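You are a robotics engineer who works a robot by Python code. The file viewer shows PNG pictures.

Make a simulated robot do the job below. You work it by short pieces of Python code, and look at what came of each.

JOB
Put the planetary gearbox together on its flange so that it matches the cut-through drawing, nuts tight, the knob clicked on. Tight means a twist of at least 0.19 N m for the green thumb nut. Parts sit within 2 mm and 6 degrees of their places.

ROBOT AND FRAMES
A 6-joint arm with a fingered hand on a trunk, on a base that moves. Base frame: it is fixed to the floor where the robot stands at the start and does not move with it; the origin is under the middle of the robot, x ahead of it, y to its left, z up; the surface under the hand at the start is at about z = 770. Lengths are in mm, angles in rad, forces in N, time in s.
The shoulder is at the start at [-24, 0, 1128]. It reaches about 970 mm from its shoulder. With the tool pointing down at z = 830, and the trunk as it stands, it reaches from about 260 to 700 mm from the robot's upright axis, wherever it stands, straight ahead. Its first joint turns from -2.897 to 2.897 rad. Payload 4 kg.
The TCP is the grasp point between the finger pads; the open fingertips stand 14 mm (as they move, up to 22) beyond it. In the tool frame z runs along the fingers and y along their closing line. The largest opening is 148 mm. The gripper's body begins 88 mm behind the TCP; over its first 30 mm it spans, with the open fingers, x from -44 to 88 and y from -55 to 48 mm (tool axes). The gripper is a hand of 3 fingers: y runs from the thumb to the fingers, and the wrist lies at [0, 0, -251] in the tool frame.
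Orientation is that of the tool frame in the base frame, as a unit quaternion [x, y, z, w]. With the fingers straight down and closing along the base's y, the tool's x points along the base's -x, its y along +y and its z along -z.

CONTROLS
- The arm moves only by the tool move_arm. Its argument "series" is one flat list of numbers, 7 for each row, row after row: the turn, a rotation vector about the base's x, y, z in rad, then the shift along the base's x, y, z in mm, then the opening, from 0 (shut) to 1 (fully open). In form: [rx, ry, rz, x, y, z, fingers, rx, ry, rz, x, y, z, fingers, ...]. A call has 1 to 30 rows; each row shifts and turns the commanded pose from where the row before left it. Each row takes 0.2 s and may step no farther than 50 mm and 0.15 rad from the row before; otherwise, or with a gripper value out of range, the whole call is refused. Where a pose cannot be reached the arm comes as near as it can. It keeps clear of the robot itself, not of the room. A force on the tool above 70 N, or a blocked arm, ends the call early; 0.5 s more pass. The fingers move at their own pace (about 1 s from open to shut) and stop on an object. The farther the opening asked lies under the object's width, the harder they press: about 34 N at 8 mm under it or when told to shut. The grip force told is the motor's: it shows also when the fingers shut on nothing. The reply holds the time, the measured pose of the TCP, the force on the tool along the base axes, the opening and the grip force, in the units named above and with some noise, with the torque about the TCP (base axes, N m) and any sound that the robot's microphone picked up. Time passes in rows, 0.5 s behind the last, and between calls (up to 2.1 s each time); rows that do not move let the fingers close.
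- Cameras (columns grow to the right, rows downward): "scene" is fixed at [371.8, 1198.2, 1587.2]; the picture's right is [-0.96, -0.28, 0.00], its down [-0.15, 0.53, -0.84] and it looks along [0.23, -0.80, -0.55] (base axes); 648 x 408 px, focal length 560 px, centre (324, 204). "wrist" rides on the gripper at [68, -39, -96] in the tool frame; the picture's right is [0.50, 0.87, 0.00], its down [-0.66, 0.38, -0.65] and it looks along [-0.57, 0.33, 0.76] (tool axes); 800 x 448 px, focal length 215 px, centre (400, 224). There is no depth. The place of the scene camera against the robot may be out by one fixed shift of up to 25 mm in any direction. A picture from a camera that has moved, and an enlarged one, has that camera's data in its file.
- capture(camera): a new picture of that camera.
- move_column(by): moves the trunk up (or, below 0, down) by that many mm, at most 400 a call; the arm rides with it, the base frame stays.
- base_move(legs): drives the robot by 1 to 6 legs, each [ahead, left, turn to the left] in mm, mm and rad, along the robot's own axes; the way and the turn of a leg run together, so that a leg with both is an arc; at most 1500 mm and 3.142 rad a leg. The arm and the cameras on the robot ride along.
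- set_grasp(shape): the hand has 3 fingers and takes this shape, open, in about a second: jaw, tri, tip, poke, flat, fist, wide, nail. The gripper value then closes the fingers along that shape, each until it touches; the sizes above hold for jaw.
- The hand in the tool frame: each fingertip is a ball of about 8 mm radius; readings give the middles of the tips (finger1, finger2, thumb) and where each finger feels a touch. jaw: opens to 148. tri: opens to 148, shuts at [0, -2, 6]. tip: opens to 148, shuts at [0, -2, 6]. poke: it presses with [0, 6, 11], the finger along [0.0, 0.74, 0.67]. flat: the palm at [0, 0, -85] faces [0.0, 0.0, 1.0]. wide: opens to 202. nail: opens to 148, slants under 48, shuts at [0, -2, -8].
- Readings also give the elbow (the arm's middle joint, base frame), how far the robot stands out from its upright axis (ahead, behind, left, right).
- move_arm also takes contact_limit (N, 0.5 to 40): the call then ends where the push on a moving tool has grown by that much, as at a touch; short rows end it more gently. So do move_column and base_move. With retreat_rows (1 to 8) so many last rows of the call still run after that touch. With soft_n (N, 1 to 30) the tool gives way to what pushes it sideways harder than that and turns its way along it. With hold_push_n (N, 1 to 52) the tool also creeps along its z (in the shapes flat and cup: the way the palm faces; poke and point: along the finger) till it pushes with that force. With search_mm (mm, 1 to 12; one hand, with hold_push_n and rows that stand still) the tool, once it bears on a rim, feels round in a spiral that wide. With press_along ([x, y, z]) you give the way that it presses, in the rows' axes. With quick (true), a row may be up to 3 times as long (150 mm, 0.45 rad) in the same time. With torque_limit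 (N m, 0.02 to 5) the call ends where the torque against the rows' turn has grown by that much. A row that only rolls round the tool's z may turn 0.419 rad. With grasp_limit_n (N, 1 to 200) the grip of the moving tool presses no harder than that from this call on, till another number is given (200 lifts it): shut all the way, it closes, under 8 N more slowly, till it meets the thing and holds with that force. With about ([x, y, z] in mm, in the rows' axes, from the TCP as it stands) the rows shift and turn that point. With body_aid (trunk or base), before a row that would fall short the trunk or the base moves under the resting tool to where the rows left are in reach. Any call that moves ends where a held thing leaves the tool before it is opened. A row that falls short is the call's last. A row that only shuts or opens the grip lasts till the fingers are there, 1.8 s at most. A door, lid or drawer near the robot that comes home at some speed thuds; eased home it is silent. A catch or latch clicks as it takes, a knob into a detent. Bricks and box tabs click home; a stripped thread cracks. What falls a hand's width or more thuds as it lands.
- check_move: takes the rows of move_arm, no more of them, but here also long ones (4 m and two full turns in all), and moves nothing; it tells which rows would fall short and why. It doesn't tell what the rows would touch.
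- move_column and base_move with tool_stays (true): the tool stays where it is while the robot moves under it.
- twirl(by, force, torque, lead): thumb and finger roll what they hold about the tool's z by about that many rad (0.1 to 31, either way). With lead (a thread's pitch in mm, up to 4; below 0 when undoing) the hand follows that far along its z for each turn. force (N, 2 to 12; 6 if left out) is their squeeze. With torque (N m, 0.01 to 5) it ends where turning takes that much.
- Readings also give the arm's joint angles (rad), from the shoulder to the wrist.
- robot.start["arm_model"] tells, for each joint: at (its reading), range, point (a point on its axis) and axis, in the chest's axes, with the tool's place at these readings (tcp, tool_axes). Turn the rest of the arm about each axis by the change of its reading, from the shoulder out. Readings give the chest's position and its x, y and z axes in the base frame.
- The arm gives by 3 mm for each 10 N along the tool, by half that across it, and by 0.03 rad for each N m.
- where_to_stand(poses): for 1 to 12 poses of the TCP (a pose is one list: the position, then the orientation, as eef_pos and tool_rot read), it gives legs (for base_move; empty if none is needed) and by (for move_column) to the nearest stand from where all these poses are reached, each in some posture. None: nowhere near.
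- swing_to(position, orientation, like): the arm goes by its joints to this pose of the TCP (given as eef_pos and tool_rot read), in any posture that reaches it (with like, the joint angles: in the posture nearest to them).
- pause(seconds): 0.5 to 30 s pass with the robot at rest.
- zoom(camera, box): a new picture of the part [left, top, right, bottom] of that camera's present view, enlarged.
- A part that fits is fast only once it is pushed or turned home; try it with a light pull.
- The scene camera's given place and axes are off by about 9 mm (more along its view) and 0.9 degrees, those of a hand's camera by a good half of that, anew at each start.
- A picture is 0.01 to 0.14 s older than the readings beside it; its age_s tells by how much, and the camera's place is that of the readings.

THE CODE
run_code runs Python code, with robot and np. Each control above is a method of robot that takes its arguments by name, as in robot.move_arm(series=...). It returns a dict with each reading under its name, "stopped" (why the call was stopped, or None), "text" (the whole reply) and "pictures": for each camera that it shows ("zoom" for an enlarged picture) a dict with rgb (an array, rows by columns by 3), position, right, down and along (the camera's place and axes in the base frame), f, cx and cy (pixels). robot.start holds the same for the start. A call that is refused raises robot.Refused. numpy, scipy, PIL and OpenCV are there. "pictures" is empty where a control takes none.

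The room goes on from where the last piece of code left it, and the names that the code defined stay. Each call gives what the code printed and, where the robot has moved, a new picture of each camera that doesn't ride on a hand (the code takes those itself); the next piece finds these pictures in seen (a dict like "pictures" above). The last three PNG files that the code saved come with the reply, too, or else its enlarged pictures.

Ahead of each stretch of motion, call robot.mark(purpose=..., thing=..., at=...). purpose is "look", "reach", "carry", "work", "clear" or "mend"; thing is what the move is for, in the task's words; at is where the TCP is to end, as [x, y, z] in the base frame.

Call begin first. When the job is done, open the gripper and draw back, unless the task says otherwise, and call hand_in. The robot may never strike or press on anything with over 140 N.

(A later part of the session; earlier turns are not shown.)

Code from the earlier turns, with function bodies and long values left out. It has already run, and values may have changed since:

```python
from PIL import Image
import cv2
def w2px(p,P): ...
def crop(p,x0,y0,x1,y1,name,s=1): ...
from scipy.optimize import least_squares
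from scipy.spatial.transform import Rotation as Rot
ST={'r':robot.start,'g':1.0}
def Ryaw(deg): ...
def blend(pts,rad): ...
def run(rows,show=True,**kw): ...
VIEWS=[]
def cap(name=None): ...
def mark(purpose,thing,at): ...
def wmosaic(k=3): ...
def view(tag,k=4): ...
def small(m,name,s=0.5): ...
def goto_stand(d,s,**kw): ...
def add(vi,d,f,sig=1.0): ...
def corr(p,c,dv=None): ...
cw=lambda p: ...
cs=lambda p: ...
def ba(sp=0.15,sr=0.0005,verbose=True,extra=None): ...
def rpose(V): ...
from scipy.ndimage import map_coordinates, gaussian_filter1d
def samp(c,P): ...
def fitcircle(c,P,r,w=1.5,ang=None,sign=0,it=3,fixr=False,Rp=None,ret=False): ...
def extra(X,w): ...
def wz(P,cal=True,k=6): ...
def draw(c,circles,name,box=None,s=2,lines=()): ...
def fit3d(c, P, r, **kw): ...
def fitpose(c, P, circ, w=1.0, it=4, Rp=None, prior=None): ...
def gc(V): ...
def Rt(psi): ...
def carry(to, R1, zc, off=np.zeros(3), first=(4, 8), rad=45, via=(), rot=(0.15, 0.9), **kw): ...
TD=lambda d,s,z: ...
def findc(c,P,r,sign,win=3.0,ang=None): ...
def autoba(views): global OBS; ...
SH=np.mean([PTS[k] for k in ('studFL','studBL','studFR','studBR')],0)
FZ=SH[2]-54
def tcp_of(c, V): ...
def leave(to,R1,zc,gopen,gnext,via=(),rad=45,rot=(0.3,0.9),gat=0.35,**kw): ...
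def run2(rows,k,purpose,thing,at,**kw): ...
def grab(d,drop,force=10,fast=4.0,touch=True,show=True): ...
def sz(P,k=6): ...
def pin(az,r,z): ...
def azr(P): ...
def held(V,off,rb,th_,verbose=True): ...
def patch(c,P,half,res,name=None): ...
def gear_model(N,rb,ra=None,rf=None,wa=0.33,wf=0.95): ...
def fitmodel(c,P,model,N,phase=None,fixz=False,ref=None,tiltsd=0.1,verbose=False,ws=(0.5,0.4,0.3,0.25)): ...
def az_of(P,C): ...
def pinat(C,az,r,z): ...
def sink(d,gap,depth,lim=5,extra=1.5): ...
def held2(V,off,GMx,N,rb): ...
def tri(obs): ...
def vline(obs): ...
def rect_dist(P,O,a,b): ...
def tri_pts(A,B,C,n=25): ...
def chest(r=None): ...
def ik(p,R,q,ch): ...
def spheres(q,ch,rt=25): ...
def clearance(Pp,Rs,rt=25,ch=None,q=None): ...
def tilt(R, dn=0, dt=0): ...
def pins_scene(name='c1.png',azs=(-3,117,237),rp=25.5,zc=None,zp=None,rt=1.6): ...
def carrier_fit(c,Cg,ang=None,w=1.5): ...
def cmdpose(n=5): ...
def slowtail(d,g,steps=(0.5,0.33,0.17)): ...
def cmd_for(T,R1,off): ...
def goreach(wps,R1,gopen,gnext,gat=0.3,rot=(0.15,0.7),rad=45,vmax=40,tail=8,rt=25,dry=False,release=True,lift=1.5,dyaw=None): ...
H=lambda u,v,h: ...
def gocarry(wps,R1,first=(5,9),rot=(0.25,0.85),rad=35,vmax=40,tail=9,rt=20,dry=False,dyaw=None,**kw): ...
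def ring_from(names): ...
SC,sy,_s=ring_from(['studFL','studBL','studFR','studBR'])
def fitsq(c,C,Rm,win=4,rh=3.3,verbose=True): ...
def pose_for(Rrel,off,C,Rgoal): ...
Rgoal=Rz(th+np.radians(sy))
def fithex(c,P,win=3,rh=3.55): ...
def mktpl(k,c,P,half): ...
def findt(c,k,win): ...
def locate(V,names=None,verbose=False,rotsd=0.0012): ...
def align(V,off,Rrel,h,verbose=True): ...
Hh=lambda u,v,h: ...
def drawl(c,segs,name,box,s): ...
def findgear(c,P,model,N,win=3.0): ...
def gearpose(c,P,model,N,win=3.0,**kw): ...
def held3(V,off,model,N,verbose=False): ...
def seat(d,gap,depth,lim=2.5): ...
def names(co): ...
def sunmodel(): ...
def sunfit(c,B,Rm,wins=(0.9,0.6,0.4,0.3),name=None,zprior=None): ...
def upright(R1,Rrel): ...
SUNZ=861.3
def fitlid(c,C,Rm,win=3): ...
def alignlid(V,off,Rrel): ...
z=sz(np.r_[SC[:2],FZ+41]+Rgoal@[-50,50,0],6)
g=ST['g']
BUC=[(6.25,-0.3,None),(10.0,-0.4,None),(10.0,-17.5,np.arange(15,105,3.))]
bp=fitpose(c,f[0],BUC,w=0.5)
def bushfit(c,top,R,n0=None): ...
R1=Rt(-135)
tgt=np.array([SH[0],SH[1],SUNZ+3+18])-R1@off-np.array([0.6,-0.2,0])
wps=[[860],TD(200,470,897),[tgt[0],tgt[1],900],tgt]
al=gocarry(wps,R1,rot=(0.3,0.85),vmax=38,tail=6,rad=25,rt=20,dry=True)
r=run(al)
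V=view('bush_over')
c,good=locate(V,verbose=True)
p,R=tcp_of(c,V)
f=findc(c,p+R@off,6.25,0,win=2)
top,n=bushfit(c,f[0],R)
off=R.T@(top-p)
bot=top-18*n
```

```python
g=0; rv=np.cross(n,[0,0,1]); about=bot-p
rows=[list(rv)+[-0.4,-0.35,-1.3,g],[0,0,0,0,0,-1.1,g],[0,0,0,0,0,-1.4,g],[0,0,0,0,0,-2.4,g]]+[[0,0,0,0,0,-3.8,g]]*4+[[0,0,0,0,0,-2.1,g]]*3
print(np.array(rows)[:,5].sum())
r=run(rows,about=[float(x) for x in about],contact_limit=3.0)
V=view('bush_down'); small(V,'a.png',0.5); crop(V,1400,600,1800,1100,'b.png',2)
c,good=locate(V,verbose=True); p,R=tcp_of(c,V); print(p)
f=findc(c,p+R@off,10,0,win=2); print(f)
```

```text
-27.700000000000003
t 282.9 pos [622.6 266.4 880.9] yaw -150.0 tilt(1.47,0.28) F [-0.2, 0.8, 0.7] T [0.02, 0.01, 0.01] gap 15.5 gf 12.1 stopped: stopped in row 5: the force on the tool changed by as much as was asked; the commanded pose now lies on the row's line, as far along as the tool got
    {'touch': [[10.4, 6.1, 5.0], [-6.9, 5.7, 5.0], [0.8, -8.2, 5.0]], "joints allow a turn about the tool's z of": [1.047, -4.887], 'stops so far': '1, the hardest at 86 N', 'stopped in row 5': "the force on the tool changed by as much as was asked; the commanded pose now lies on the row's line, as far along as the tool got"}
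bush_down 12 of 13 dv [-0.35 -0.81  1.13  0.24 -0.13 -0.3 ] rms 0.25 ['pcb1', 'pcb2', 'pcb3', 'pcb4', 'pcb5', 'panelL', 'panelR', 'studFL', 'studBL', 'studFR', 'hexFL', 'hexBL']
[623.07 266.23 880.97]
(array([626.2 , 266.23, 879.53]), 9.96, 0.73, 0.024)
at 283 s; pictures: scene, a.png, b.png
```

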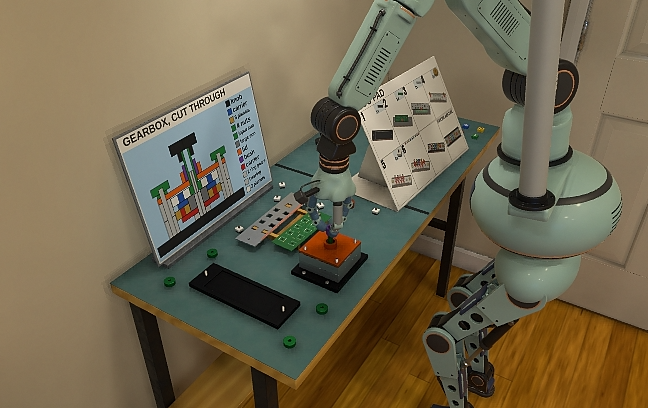

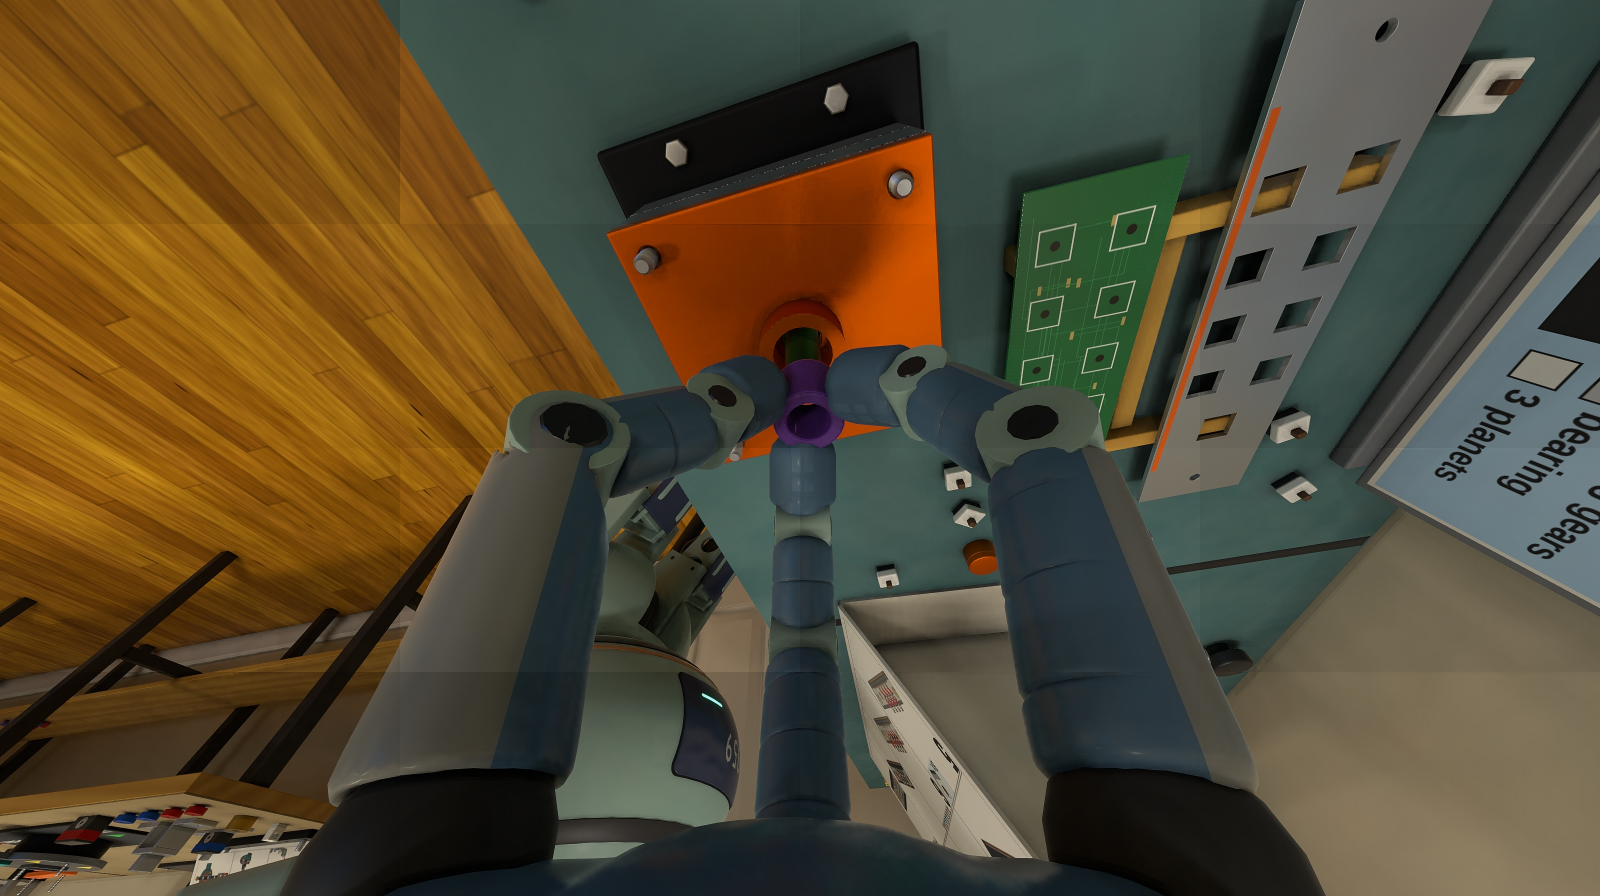

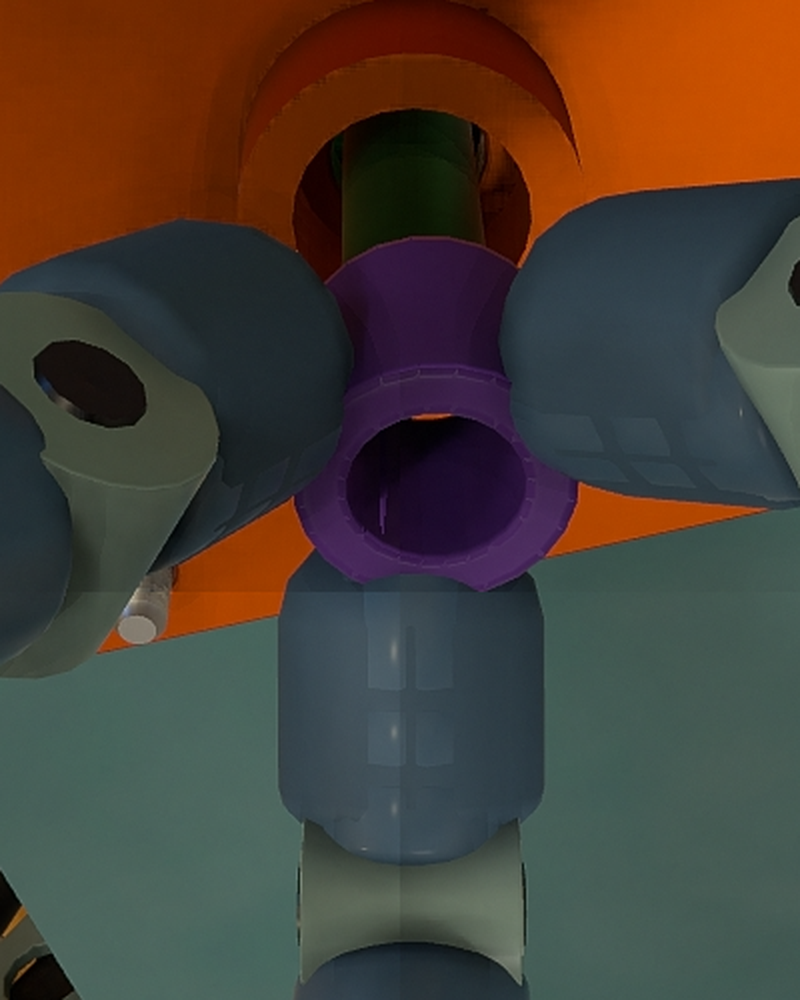

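```python
top,n=bushfit(c,f[0],R); off=R.T@(top-p); bot=top-18*n; print(off,bot,'to sun',np.r_[SH[:2],SUNZ]-bot, cmdpose(5))
print(fitcircle(c,np.r_[SH[:2],841.8],10.25,w=0.8,ang=np.arange(-20,140,3.),fixr=True))
print(fitcircle(c,np.r_[SH[:2],841.8],15,w=0.8,ang=np.arange(-20,140,3.),fixr=True))
```

```text
bush (array([626.16, 266.11, 879.86]), array([-0.4 , -1.11]), 0.79)
[2.58 1.64 1.19] [626.28 266.46 861.86] to sun [-0.4   0.91 -0.56] [622.06 267.21 880.74]
(array([625.94, 267.04, 841.8 ]), 10.25, 0.98)
(array([625.94, 267.02, 841.8 ]), 15.0, 0.78)
at 283 s; pictures: scene
```

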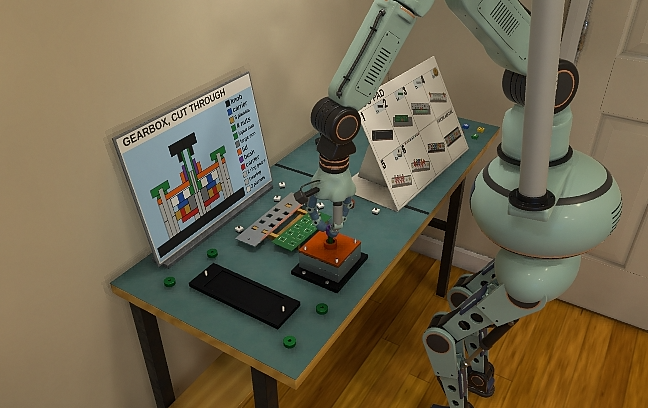

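```python
rows=[[0,0,0,-0.13,0.32,0,g]]*4+[[0,0,0,0,0,0,g]]*3
r=run(rows,hold_push_n=1.5)
V=view('bush_down2'); crop(V,1400,600,1800,1100,'b.png',2)
c,good=locate(V,verbose=True); p,R=tcp_of(c,V); print(p)
top,n=bushfit(c,p+R@off,R); off=R.T@(top-p); bot=top-18*n; print(off,bot,'to sun',np.r_[SH[:2],SUNZ]-bot, cmdpose(5))
```

```text
t 284.8 pos [621.8 267.4 881.4] yaw -150.0 tilt(1.47,0.28) F [-0.2, -0.3, 0.9] T [-0.03, -0.03, -0.02] gap 15.5 gf 11.9 stopped: None
    {'mean force': [0.08, -0.27, 1.45], 'touch': [[10.2, 5.8, 5.5], [-7.2, 7.3, 4.9], [1.0, -8.0, 5.2]], "joints allow a turn about the tool's z of": [1.047, -4.887], 'stops so far': '1, the hardest at 86 N'}
bush_down2 12 of 12 dv [ 2.06 -0.11  0.93  0.43 -0.47 -1.15] rms 0.25 ['pcb1', 'pcb2', 'pcb3', 'pcb4', 'pcb5', 'panelL', 'panelR', 'studFL', 'studBL', 'studFR', 'hexFL', 'hexBL']
[622.46 268.19 881.09]
bush (array([625.56, 267.94, 879.83]), array([-0.69, -0.87]), 0.86)
[2.52 1.76 1.35] [625.78 268.21 861.83] to sun [ 0.1  -0.84 -0.53] [621.72 268.01 880.67]
at 285 s; pictures: scene, b.png
```

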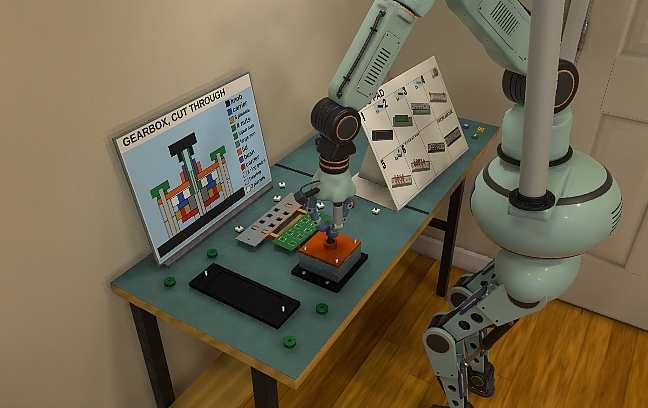

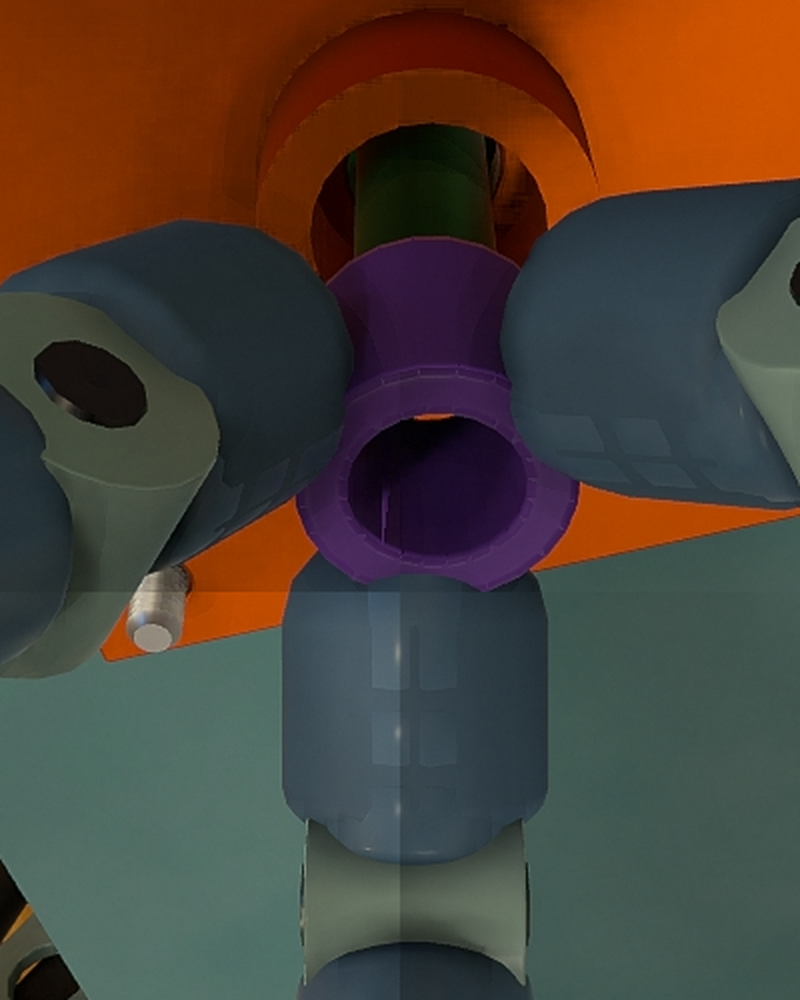

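```python
rows=[[0,0,0,-0.04,-0.15,0,g]]*6+[[0,0,0,0,0,0,g]]*2
r=run(rows,hold_push_n=2.5)
V=view('bush_down3'); crop(V,1400,600,1800,1100,'b.png',2)
c,good=locate(V,verbose=True); p,R=tcp_of(c,V); print(p)
top,n=bushfit(c,p+R@off,R); off=R.T@(top-p); bot=top-18*n; print(off,bot,'to sun',np.r_[SH[:2],SUNZ]-bot, cmdpose(5))
```

```text
t 286.9 pos [622.4 266.4 881.1] yaw -150.0 tilt(1.47,0.28) F [-0.5, -0.5, 1.3] T [0.02, 0.0, -0.03] gap 16.5 gf 12.1 stopped: None
    {'mean force': [0.05, -0.04, 2.33], 'touch': [[8.9, 5.7, 5.1], [-7.6, 6.9, 4.3], [0.6, -7.5, 5.2]], "joints allow a turn about the tool's z of": [1.047, -4.887], 'stops so far': '1, the hardest at 86 N'}
bush_down3 11 of 11 dv [-0.44 -0.77  0.55  0.18  0.23 -0.92] rms 0.25 ['pcb1', 'pcb2', 'pcb3', 'pcb4', 'pcb5', 'panelL', 'studFL', 'studBL', 'studFR', 'hexFL', 'hexBL']
[622.63 267.4  880.44]
bush (array([625.39, 267.13, 879.57]), array([-1.42, -2.75]), 0.81)
[2.23 1.61 0.94] [625.84 267.99 861.59] to sun [ 0.04 -0.62 -0.29] [621.72 267.41 879.54]
at 287 s; pictures: scene, b.png
```

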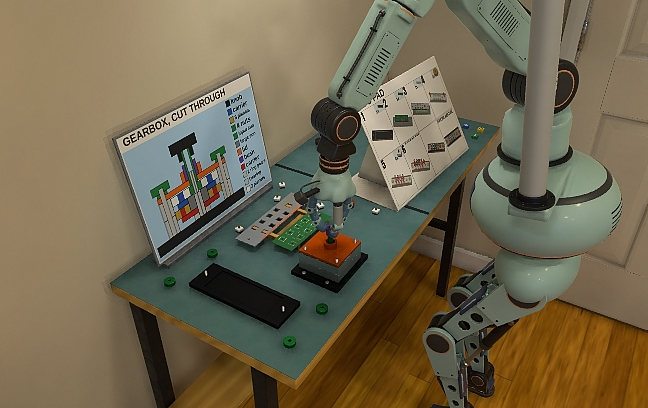

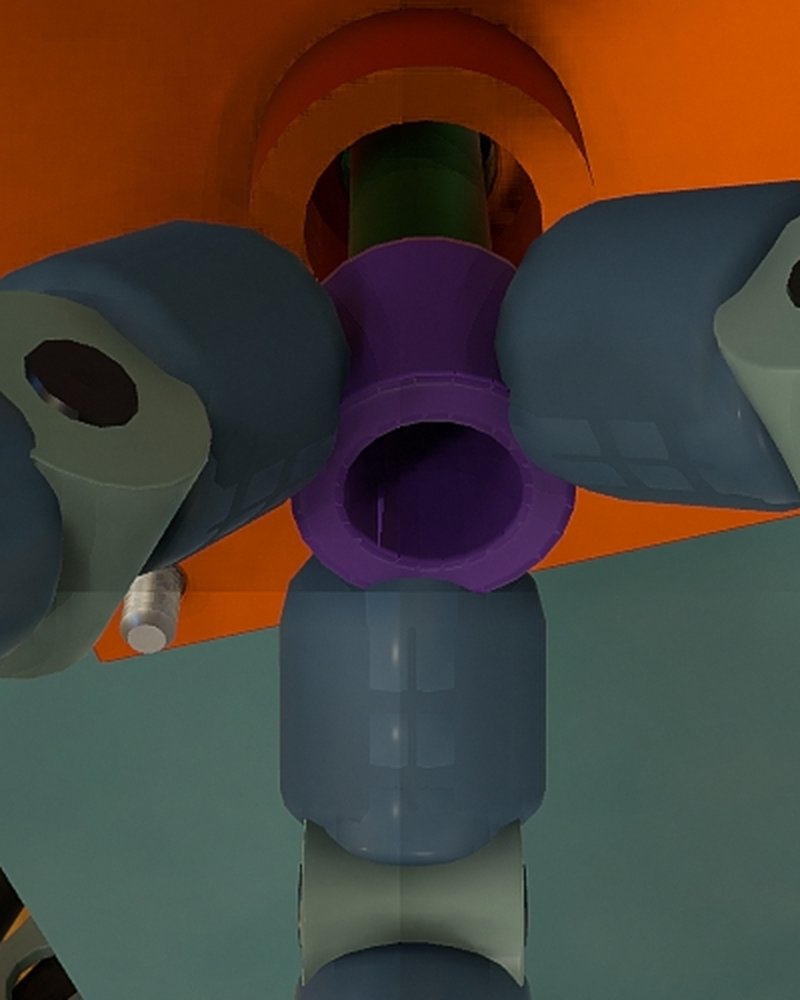

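```python
rv=np.cross(n,[0,0,1]); about=bot-p
rows=[[0,0,0,-0.08,-0.5,1.9,g],[0,0,0,-0.07,-0.5,0,g],[0,0,0,0,0,-1.0,g],[0,0,0,0,0,-0.9,g]]+[[0,0,0,0.09,0.17,-0.5,g]]*3
rows+=[list(rv*0.3)+[0,0,-1.0,g],list(rv*0.35)+[0,0,-1.6,g],list(rv*0.35)+[0,0,-2.4,g]]+[[0,0,0,0,0,-3.7,g]]*3+[[0,0,0,0,0,-1.9,g]]*3
print(np.array(rows)[:,5].sum())
r=run(rows,about=[float(x) for x in about],contact_limit=5.0)
V=view('bush_down4'); crop(V,1400,600,1800,1100,'b.png',2)
c,good=locate(V,verbose=True); p,R=tcp_of(c,V); print(p)
top,n=bushfit(c,p+R@off,R); off=R.T@(top-p); bot=top-18*n; print(off,bot,'to sun',np.r_[SH[:2],SUNZ]-bot, cmdpose(5))
```

```text
-23.299999999999997
t 289.0 pos [621.5 265.1 880.5] yaw -150.0 tilt(1.47,0.28) F [-1.2, 0.1, 1.7] T [-0.02, -0.01, 0.01] gap 16.8 gf 12.2 stopped: stopped in row 8: the force on the tool changed by as much as was asked; the commanded pose now lies on the row's line, as far along as the tool got
    {'touch': [[8.9, 5.9, 5.9], [-7.1, 6.7, 4.9], [0.8, -7.4, 4.5]], "joints allow a turn about the tool's z of": [1.047, -4.887], 'stops so far': '1, the hardest at 86 N', 'stopped in row 8': "the force on the tool changed by as much as was asked; the commanded pose now lies on the row's line, as far along as the tool got"}
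bush_down4 11 of 11 dv [ 1.31  1.68 -0.86 -0.45 -0.36 -0.43] rms 0.26 ['pcb1', 'pcb2', 'pcb3', 'pcb4', 'pcb5', 'panelR', 'studFL', 'studBL', 'studFR', 'hexFL', 'hexBL']
[621.58 265.69 880.62]
bush (array([624.24, 265.61, 879.75]), array([-1.34, -1.33]), 0.81)
[2.24 1.39 0.93] [624.67 266.03 861.76] to sun [ 1.21  1.34 -0.46] [621.82 266.2  880.48]
at 289 s; pictures: scene, b.png
```

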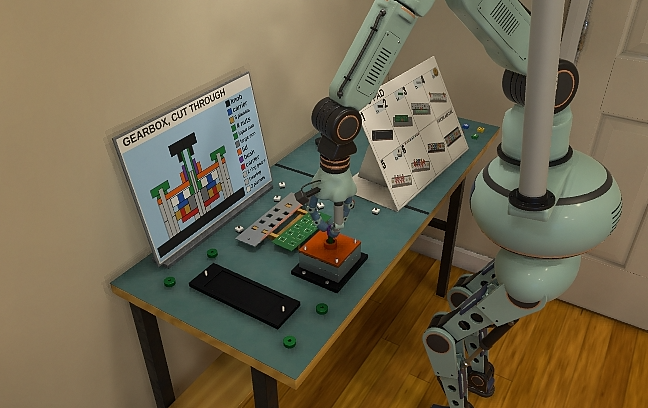

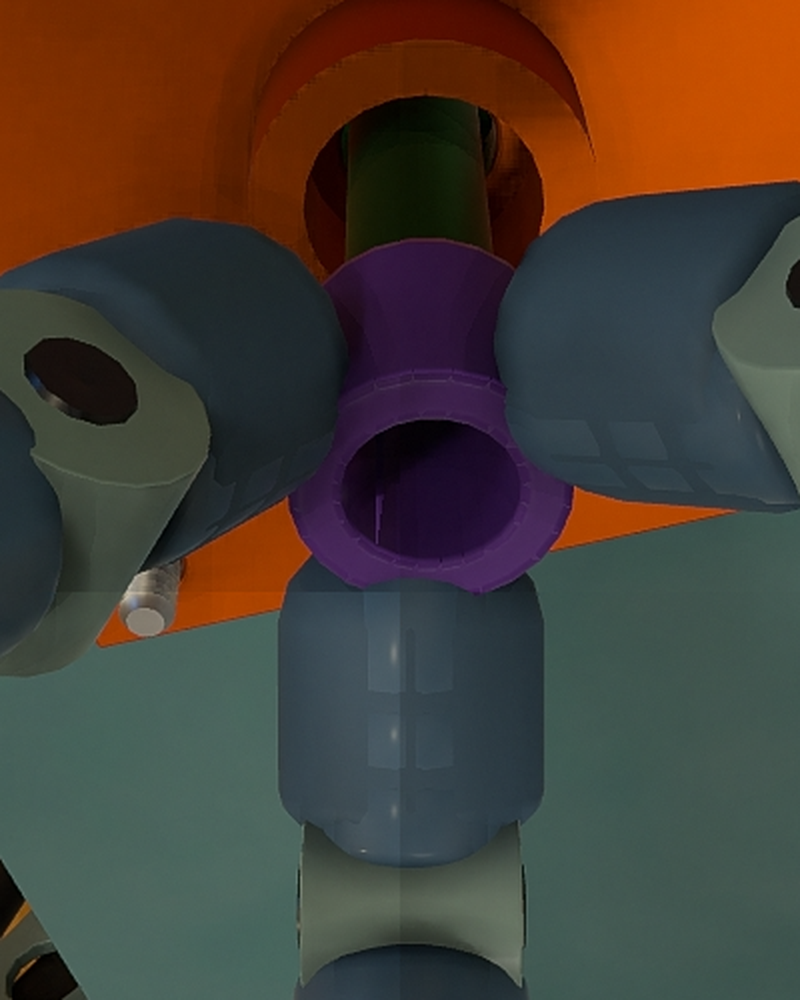

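```python
v=np.array([0.68,0.73,0]); w_=np.radians(3.0)*np.array([v[1],-v[0],0]); about=bot-p
rows=[list(w_/5)+list(v*0.22)+[g]]*5+[[0,0,0]+list(v*0.25)+[g]]*5
r=run(rows,about=[float(x) for x in about],hold_push_n=1.2)
V=view('bush_down5'); crop(V,1400,600,1800,1100,'b.png',2)
c,good=locate(V,verbose=True); p,R=tcp_of(c,V); print(p)
f=findc(c,p+R@off,6.25,0,win=2)
top,n=bushfit(c,f[0],R); off=R.T@(top-p); bot=top-18*n; print(off,bot,'to sun',np.r_[SH[:2],SUNZ]-bot, cmdpose(5))
```

```text
t 291.5 pos [621.4 268.  881. ] yaw -150.0 tilt(3.18,2.28) F [0.4, -0.4, 1.7] T [-0.01, -0.01, 0.03] gap 15.4 gf 12.1 stopped: None
    {'touch': [[9.6, 5.9, 5.0], [-7.0, 6.4, 4.9], [1.3, -8.0, 4.6]], "joints allow a turn about the tool's z of": [1.047, -4.887], 'stops so far': '1, the hardest at 86 N'}
bush_down5 12 of 12 dv [ 0.78 -1.63  0.98  0.07 -0.8  -1.11] rms 0.25 ['pcb1', 'pcb2', 'pcb3', 'pcb4', 'pcb5', 'panelL', 'panelR', 'studFL', 'studBL', 'studFR', 'hexFL', 'hexBL']
[622.25 267.51 880.58]
bush (array([624.85, 267.5 , 879.59]), array([-4.5 , -2.09]), 0.82)
[2.18 1.32 1.14] [626.26 268.16 861.65] to sun [-0.38 -0.79 -0.35] [621.92 267.21 880.2 ]
at 291 s; pictures: scene, b.png
```

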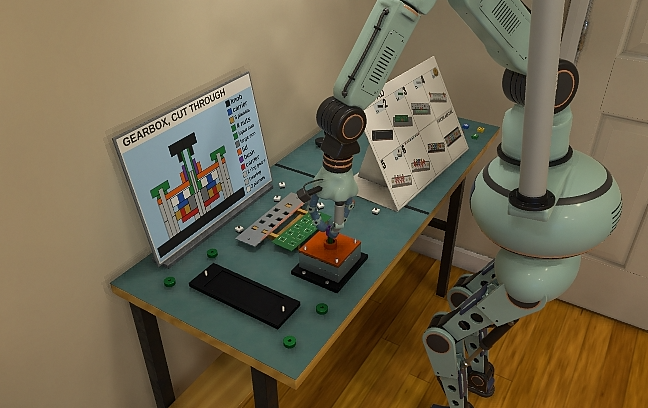

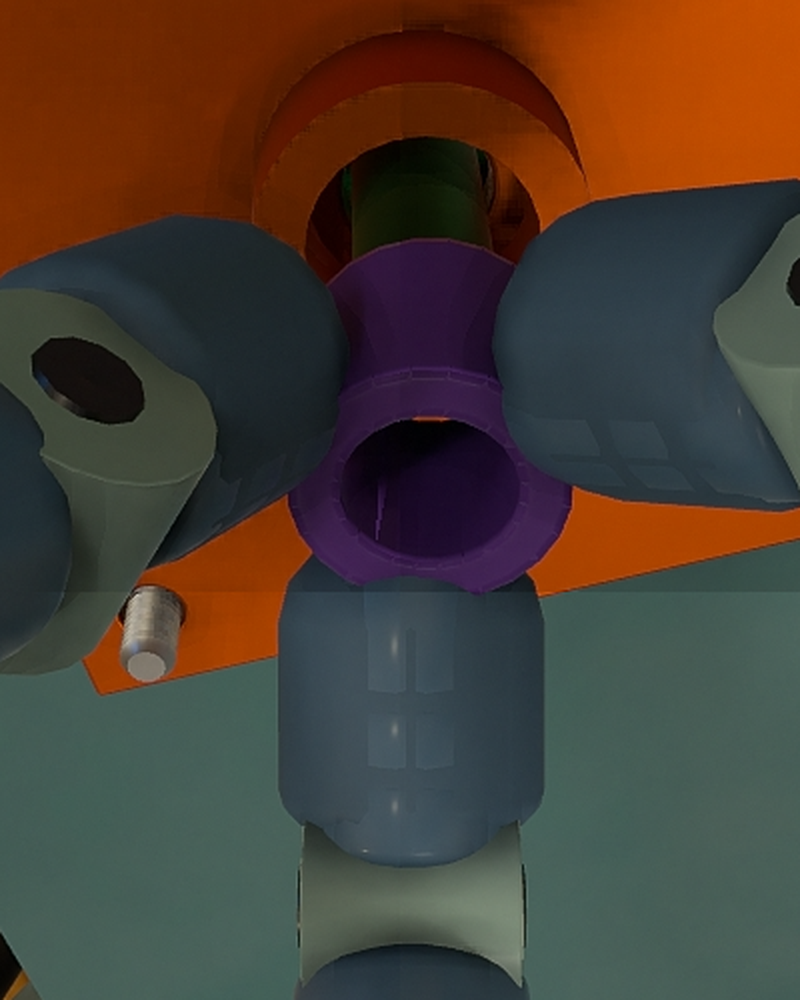

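```python
z=sz(np.r_[SH[:2],860],6); print(z['rgb'].shape)
u=w2px(z,np.r_[SH[:2],860]); x0,y0=int(u[0]-60),int(u[1]-70)
o=cv2.resize(z['rgb'][y0:y0+140,x0:x0+120],None,fx=7,fy=7,interpolation=cv2.INTER_CUBIC); o=(255*(o/255.)**0.6).astype(np.uint8)
v_=z['position']-SH; v_[2]=0; v_/=np.linalg.norm(v_); l_=np.array([-v_[1],v_[0],0])
for zz in np.arange(842,862,1.):
    for sg in (-1,1):
        q_=(w2px(z,np.r_[SH[:2],zz]+sg*6*l_)-[x0,y0])*7; cv2.circle(o,(int(q_[0]),int(q_[1])),1,(255,0,255),-1)
Image.fromarray(o).save('a.png')
def shaftoff(c,zs,w=1.5):
    v_=c['position']-SH; v_[2]=0; D=np.linalg.norm(v_); v_/=D; l_=np.array([-v_[1],v_[0],0]); out=[]
    for zz in zs:
        e=[]
        for sg in (-1,1):
            t=np.arange(6-w,6+w,0.02); I=samp(c,np.r_[SH[:2],zz]+sg*t[:,None]*l_).astype(float); gr=(I[:,1]-I[:,0])/(I.sum(1)+10); gr=gaussian_filter1d(gr,3); dg=np.gradient(gr); e.append(sg*t[dg[5:-5].argmin()+5])
        out.append((zz,round(np.mean(e),2),round(e[1]-e[0],1)))
    return l_,out
print(shaftoff(z,np.arange(844,858,2.)))
print(shaftoff(c,np.arange(830,846,2.)))
for k in ('bush_over','bush_down','bush_down2','bush_down3','bush_down4'):
    vv=[x for x in VIEWS if x['tag']==k][-1]; cc,_=locate(vv); print(k,shaftoff(cc,np.arange(834,846,3.))[1])
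```

```text
(408, 648, 3)
Traceback (most recent call last):
  File "code172", line 17, in <module>
    print(shaftoff(z,np.arange(844,858,2.)))
          ~~~~~~~~^^^^^^^^^^^^^^^^^^^^^^^^^
  File "code172", line 14, in shaftoff
    t=np.arange(6-w,6+w,0.02); I=samp(c,np.r_[SH[:2],zz]+sg*t[:,None]*l_).astype(float); gr=(I[:,1]-I[:,0])/(I.sum(1)+10); gr=gaussian_filter1d(gr,3); dg=np.gradient(gr); e.append(sg*t[dg[5:-5].argmin()+5])
                                                                                             ~^^^^^
IndexError: index 1 is out of bounds for axis 1 with size 1
at 291 s; pictures: a.png
```

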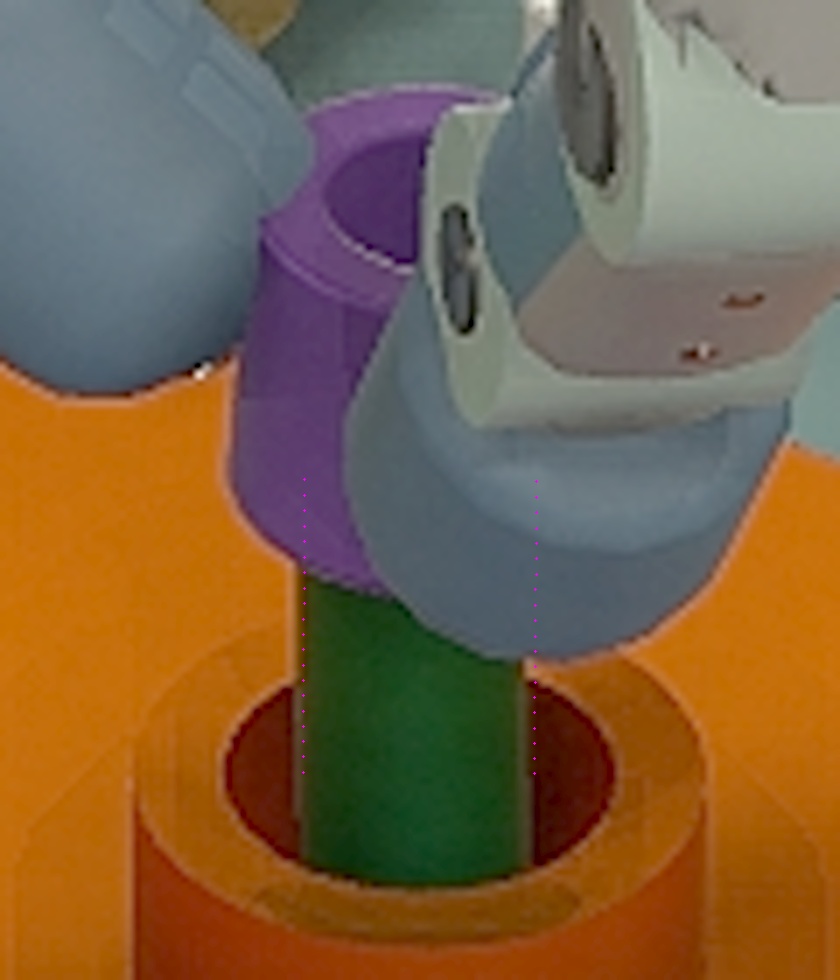

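```python
def overlay(cam,P,half,k,circs,name,gam=0.6):
    u=w2px(cam,P); x0,y0=int(u[0]-half[0]),int(u[1]-half[1])
    o=cv2.resize(cam['rgb'][y0:y0+2*half[1],x0:x0+2*half[0]],None,fx=k,fy=k,interpolation=cv2.INTER_CUBIC); o=(255*(o/255.)**gam).astype(np.uint8)
    a=np.radians(np.arange(0,360,6)); E=np.stack([np.cos(a),np.sin(a),0*a],1)
    for C_,n_,r1,col in circs:
        Rm=Rot.from_rotvec(np.cross([0,0,1],n_)).as_matrix()
        for q_ in (w2px(cam,np.array(C_)+r1*E@Rm.T)-[x0,y0])*k: cv2.circle(o,(int(q_[0]*8),int(q_[1]*8)),10,col,-1,cv2.LINE_AA,3)
    Image.fromarray(o).save(name)
Z=np.array([0,0,1.]); MG=(255,0,255); YE=(255,255,0); CY=(0,255,255)
circs=[(top-0.4*n,n,10,YE),(top-0.3*n,n,6.25,YE),(top-17.5*n,n,10,YE),(np.r_[625.94,267.04,841.8],Z,10.25,CY),(np.r_[625.94,267.04,841.8],Z,15,CY)]
overlay(z,np.r_[SH[:2],860],(60,75),7,circs,'a.png')
overlay(c,np.r_[SH[:2],858],(110,150),3.6,circs,'b.png')
```

```text
at 291 s; pictures: a.png, b.png
```

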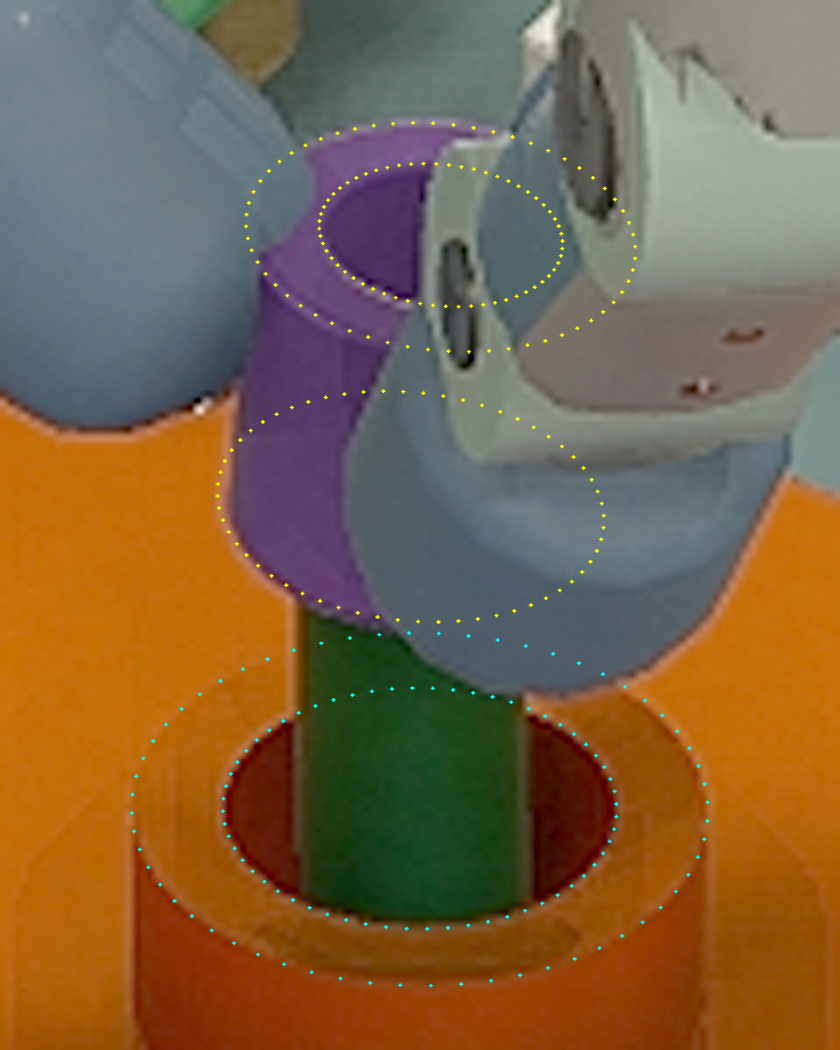

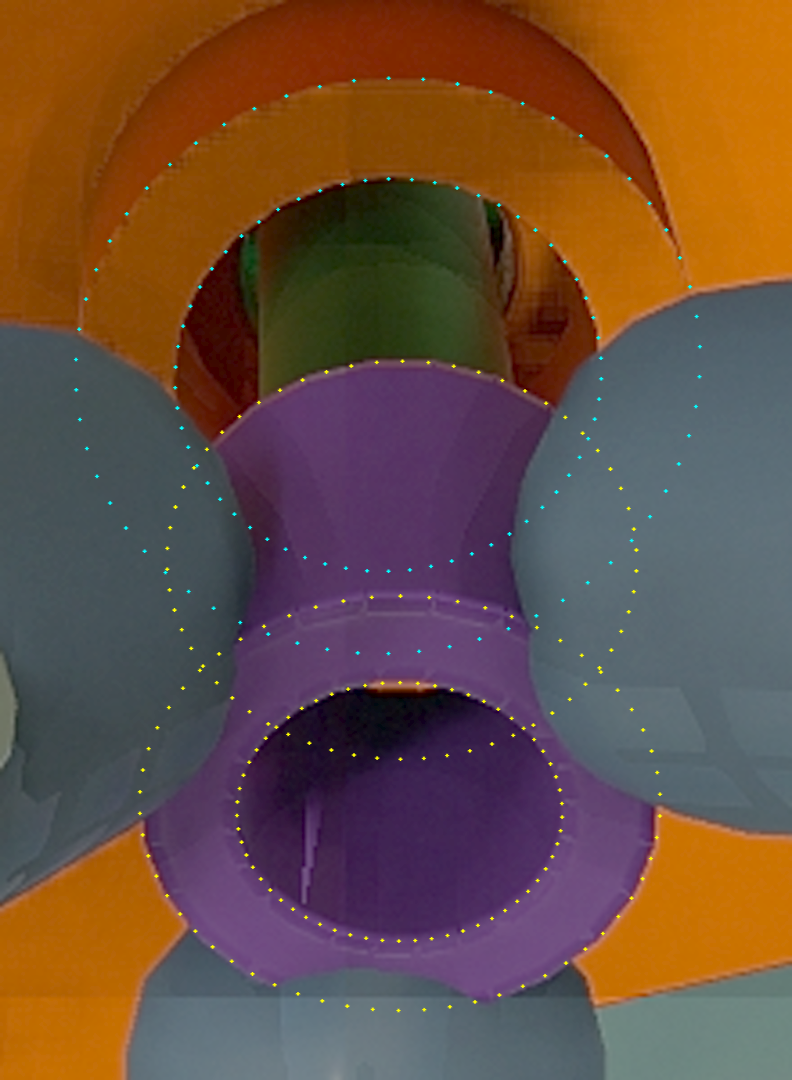

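```python
def csamp(c,P):
    uv=w2px(c,P); from scipy.ndimage import map_coordinates
    return np.stack([map_coordinates(c['rgb'][...,k].astype(np.float32) if 'f32' not in c else c['f32'][k],[uv[...,1]-0.5,uv[...,0]-0.5],order=1,mode='nearest') for k in range(3)],-1)
def edgefit(cams,getpts,x0,wins=(0.7,0.5,0.35,0.3),prior=None,xs=None):
    # getpts(x,cam)->(points, outward normals)
    x=np.array(x0,float)
    for cam in cams: cam['f32']=[cam['rgb'][...,k].astype(np.float32) for k in range(3)]
    for w in wins:
        ob=[]
        for cam in cams:
            X,Nn,Tg=getpts(x,cam); t=np.arange(-w-0.3,w+0.3,0.03)
            uv=w2px(cam,X); tg=w2px(cam,X+0.1*Tg)-uv; tg/=np.linalg.norm(tg,axis=1)[:,None]; nn=np.stack([-tg[:,1],tg[:,0]],1)
            sc=cam['f']/((X-cam['position'])@cam['along']); U=uv[:,None]+nn[:,None]*(t[None,:,None]*sc[:,None,None])
            from scipy.ndimage import map_coordinates
            I=np.stack([map_coordinates(cam['f32'][k],[U[...,1]-0.5,U[...,0]-0.5],order=1) for k in range(3)],-1)
            I=gaussian_filter1d(np.log(I+20),3,axis=1); gm=np.linalg.norm(np.gradient(I,axis=1),axis=2); gm[:,:9]=0; gm[:,-9:]=0
            j=gm.argmax(1); ob.append((cam,U[np.arange(len(j)),j],nn,np.clip(gm.max(1)/0.02,0,1)/sc))
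        def fn(x):
            e=[wt*((w2px(cam,getpts(x,cam)[0])-U)*nn).sum(1) for cam,U,nn,wt in ob]
            if prior: e.append(prior(x))
            return np.concatenate(e)
        s=least_squares(fn,x,loss='cauchy',f_scale=0.07,x_scale=xs if xs is not None else 1.0); x=s.x
    return x,round(float(np.median(np.abs(s.fun))),3)
def arc(C_,Rm,r1,a):
    a=np.radians(a); E=np.stack([np.cos(a),np.sin(a),0*a],1)@Rm.T; return C_+r1*E,E,np.cross(Rm[:,2],E)
def sil(C_,Rm,r1,zs,cam,sg):
    n_=Rm[:,2]; v_=cam['position']-C_; v_=v_-n_*(v_@n_); D=np.linalg.norm(v_); v_/=D; e=np.cross(n_,v_)*sg*np.sqrt(1-(r1/D)**2)+v_*r1/D
    zs=np.asarray(zs,float); return C_+zs[:,None]*n_+r1*e,np.tile(e,(len(zs),1)),np.tile(n_,(len(zs),1))
cat=lambda L:tuple(np.concatenate([l[k] for l in L]) for k in range(3))
def camaz(cam,P): v_=cam['position']-P; return np.degrees(np.arctan2(v_[1],v_[0]))
def bushpts(x,cam):
    B_=x[:3]; Rm=Rot.from_rotvec([-x[4],x[3],0]).as_matrix(); n_=Rm[:,2]; A=camaz(cam,SH); ro,ri=x[5],x[6]
    if cam is z: return cat([arc(B_+0.4*n_,Rm,ro,np.arange(A-88,A-15,2.)),sil(B_,Rm,ro,np.arange(1,8,0.3),cam,-1),arc(B_+17.6*n_,Rm,ro,np.arange(A+170,A+225,2.)),arc(B_+17.7*n_,Rm,ri,np.arange(A+190,A+345,4.))])
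    return cat([arc(B_+0.4*n_,Rm,ro,np.arange(A-38,A+38,1.5)),arc(B_+17.7*n_,Rm,ri,np.arange(0,360,4.)),arc(B_+17.6*n_,Rm,ro,np.r_[np.arange(A-22,A+22,2.),np.arange(A+95,A+145,2.),np.arange(A+215,A+265,2.)])])
xb,q_=edgefit([z,c],bushpts,np.r_[bot-[0.3,0.3,0.3],-0.065,-0.03,10,6.25],xs=[1,1,1,.05,.05,.3,.3]); print(xb[:3],np.degrees(xb[3:5]),xb[5:],q_)
def sunpts(x,cam):
    T_=np.r_[x[:2],861.3]; Rm=Rot.from_rotvec([-x[3],x[2],0]).as_matrix()
    zs=np.arange(-22,-9,0.4) if cam is z else np.arange(-26,-16,0.4)
    return cat([sil(T_,Rm,6,zs,cam,-1),sil(T_,Rm,6,zs if cam is not z else np.arange(-22,-13.5,0.4),cam,1)])
xs_,q_=edgefit([z,c],sunpts,np.r_[SH[:2]+0.2,0,0],prior=lambda x:(x[:2]-x[2:]*37-SH[:2])*0.5,xs=[1,1,.02,.02]); print(xs_[:2],np.degrees(xs_[2:]),q_)
nb=np.r_[xb[3:5],1]; nb/=np.linalg.norm(nb)
circs=[(xb[:3]+17.6*nb,nb,xb[5],YE),(xb[:3]+17.7*nb,nb,xb[6],YE),(xb[:3]+0.4*nb,nb,xb[5],YE),(np.r_[xs_[:2],861.3],Z,6,CY),(np.r_[xs_[:2]-xs_[2:]*18,843.3],Z,6,CY)]
overlay(z,np.r_[SH[:2],860],(60,75),6,circs,'a.png'); overlay(c,np.r_[SH[:2],858],(110,150),3,circs,'b.png')
```

```text
[626.04 267.75 861.06] [-4.22 -1.78] [10.13  6.16] 0.079
[626.06 268.12] [-0.53  0.52] 0.038
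at 291 s; pictures: a.png, b.png
```

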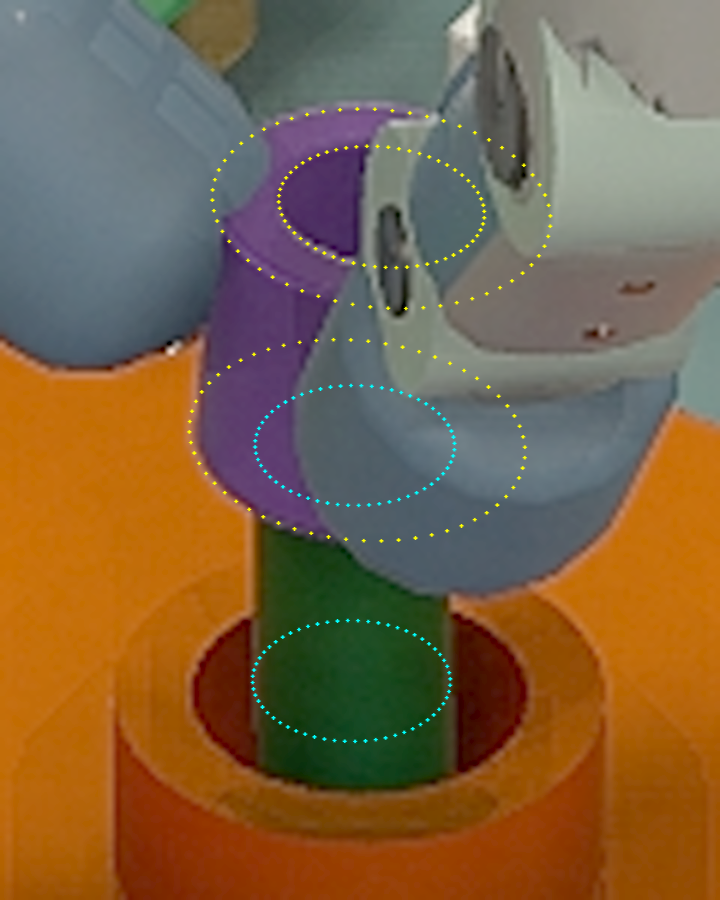

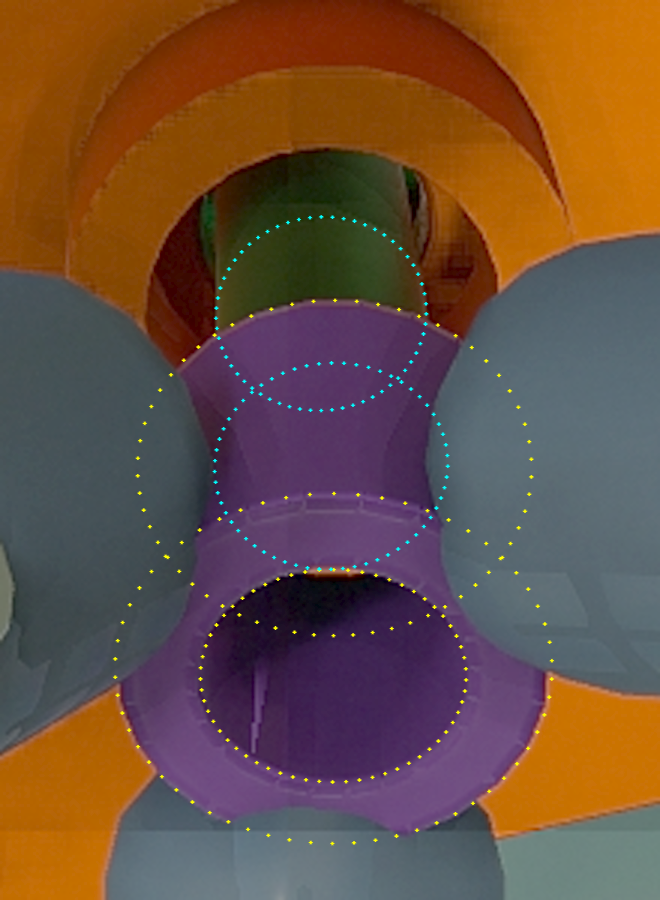

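```python
v=np.array([0.6,0.8,0])
rows=[[0,0,0]+list(v*0.24)+[g]]*5+[[0,0,0,0,0,0,g]]*2
r=run(rows,hold_push_n=1.8)
V=view('bush_down6'); crop(V,1400,600,1800,1100,'c.png',2)
c,good=locate(V,verbose=True); p,R=tcp_of(c,V); print(p)
f=findc(c,p+R@off,6.25,0,win=2)
top,n=bushfit(c,f[0],R); off=R.T@(top-p); bot=top-18*n; print(off,bot,'to sun',np.r_[SH[:2],SUNZ]-bot, cmdpose(5))
z=sz(np.r_[SH[:2],860],6)
xb,q_=edgefit([z,c],bushpts,np.r_[bot-[0.3,0.3,0.5],n[0],n[1],10,6.25],xs=[1,1,1,.05,.05,.3,.3]); print(xb[:3],np.degrees(xb[3:5]),xb[5:],q_)
xs_,q_=edgefit([z,c],sunpts,np.r_[SH[:2]+0.2,0,0],prior=lambda x:(x[:2]-x[2:]*37-SH[:2])*0.5,xs=[1,1,.02,.02]); print(xs_[:2],np.degrees(xs_[2:]),q_)
nb=np.r_[xb[3:5],1]; nb/=np.linalg.norm(nb)
circs=[(xb[:3]+17.6*nb,nb,xb[5],YE),(xb[:3]+17.7*nb,nb,xb[6],YE),(xb[:3]+0.4*nb,nb,xb[5],YE),(np.r_[xs_[:2],861.3],Z,6,CY)]
overlay(z,np.r_[SH[:2],860],(60,75),6,circs,'a.png')
```

```text
t 293.4 pos [622.4 267.6 877. ] yaw -150.0 tilt(3.18,2.28) F [0.0, -0.7, -0.1] T [-0.03, -0.02, 0.03] gap 15.4 gf 12.2 stopped: None
    {'mean force': [-0.28, -0.57, 0.12], 'touch': [[9.0, 6.4, 5.5], [-6.7, 6.9, 4.3], [1.6, -9.0, 4.4]], "joints allow a turn about the tool's z of": [1.047, -4.887], 'stops so far': '1, the hardest at 86 N'}
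bush_down6 12 of 12 dv [-0.16  0.26  1.1  -0.43 -0.32  1.18] rms 0.24 ['pcb1', 'pcb2', 'pcb3', 'pcb4', 'pcb5', 'panelL', 'panelR', 'studFL', 'studBL', 'studFR', 'hexFL', 'hexBL']
[622.8  268.51 876.44]
bush (array([625.48, 268.13, 875.14]), array([-4.65, -3.05]), 0.79)
[2.03 1.68 1.44] [626.94 269.08 857.22] to sun [-1.06 -1.71  4.08] [622.64 268.25 876.32]
[626.68 268.69 856.7 ] [-4.23 -2.66] [10.16  6.19] 0.066
[627.04 266.09] [ 1.55 -2.14] 0.072
at 293 s; pictures: scene, c.png, a.png
```

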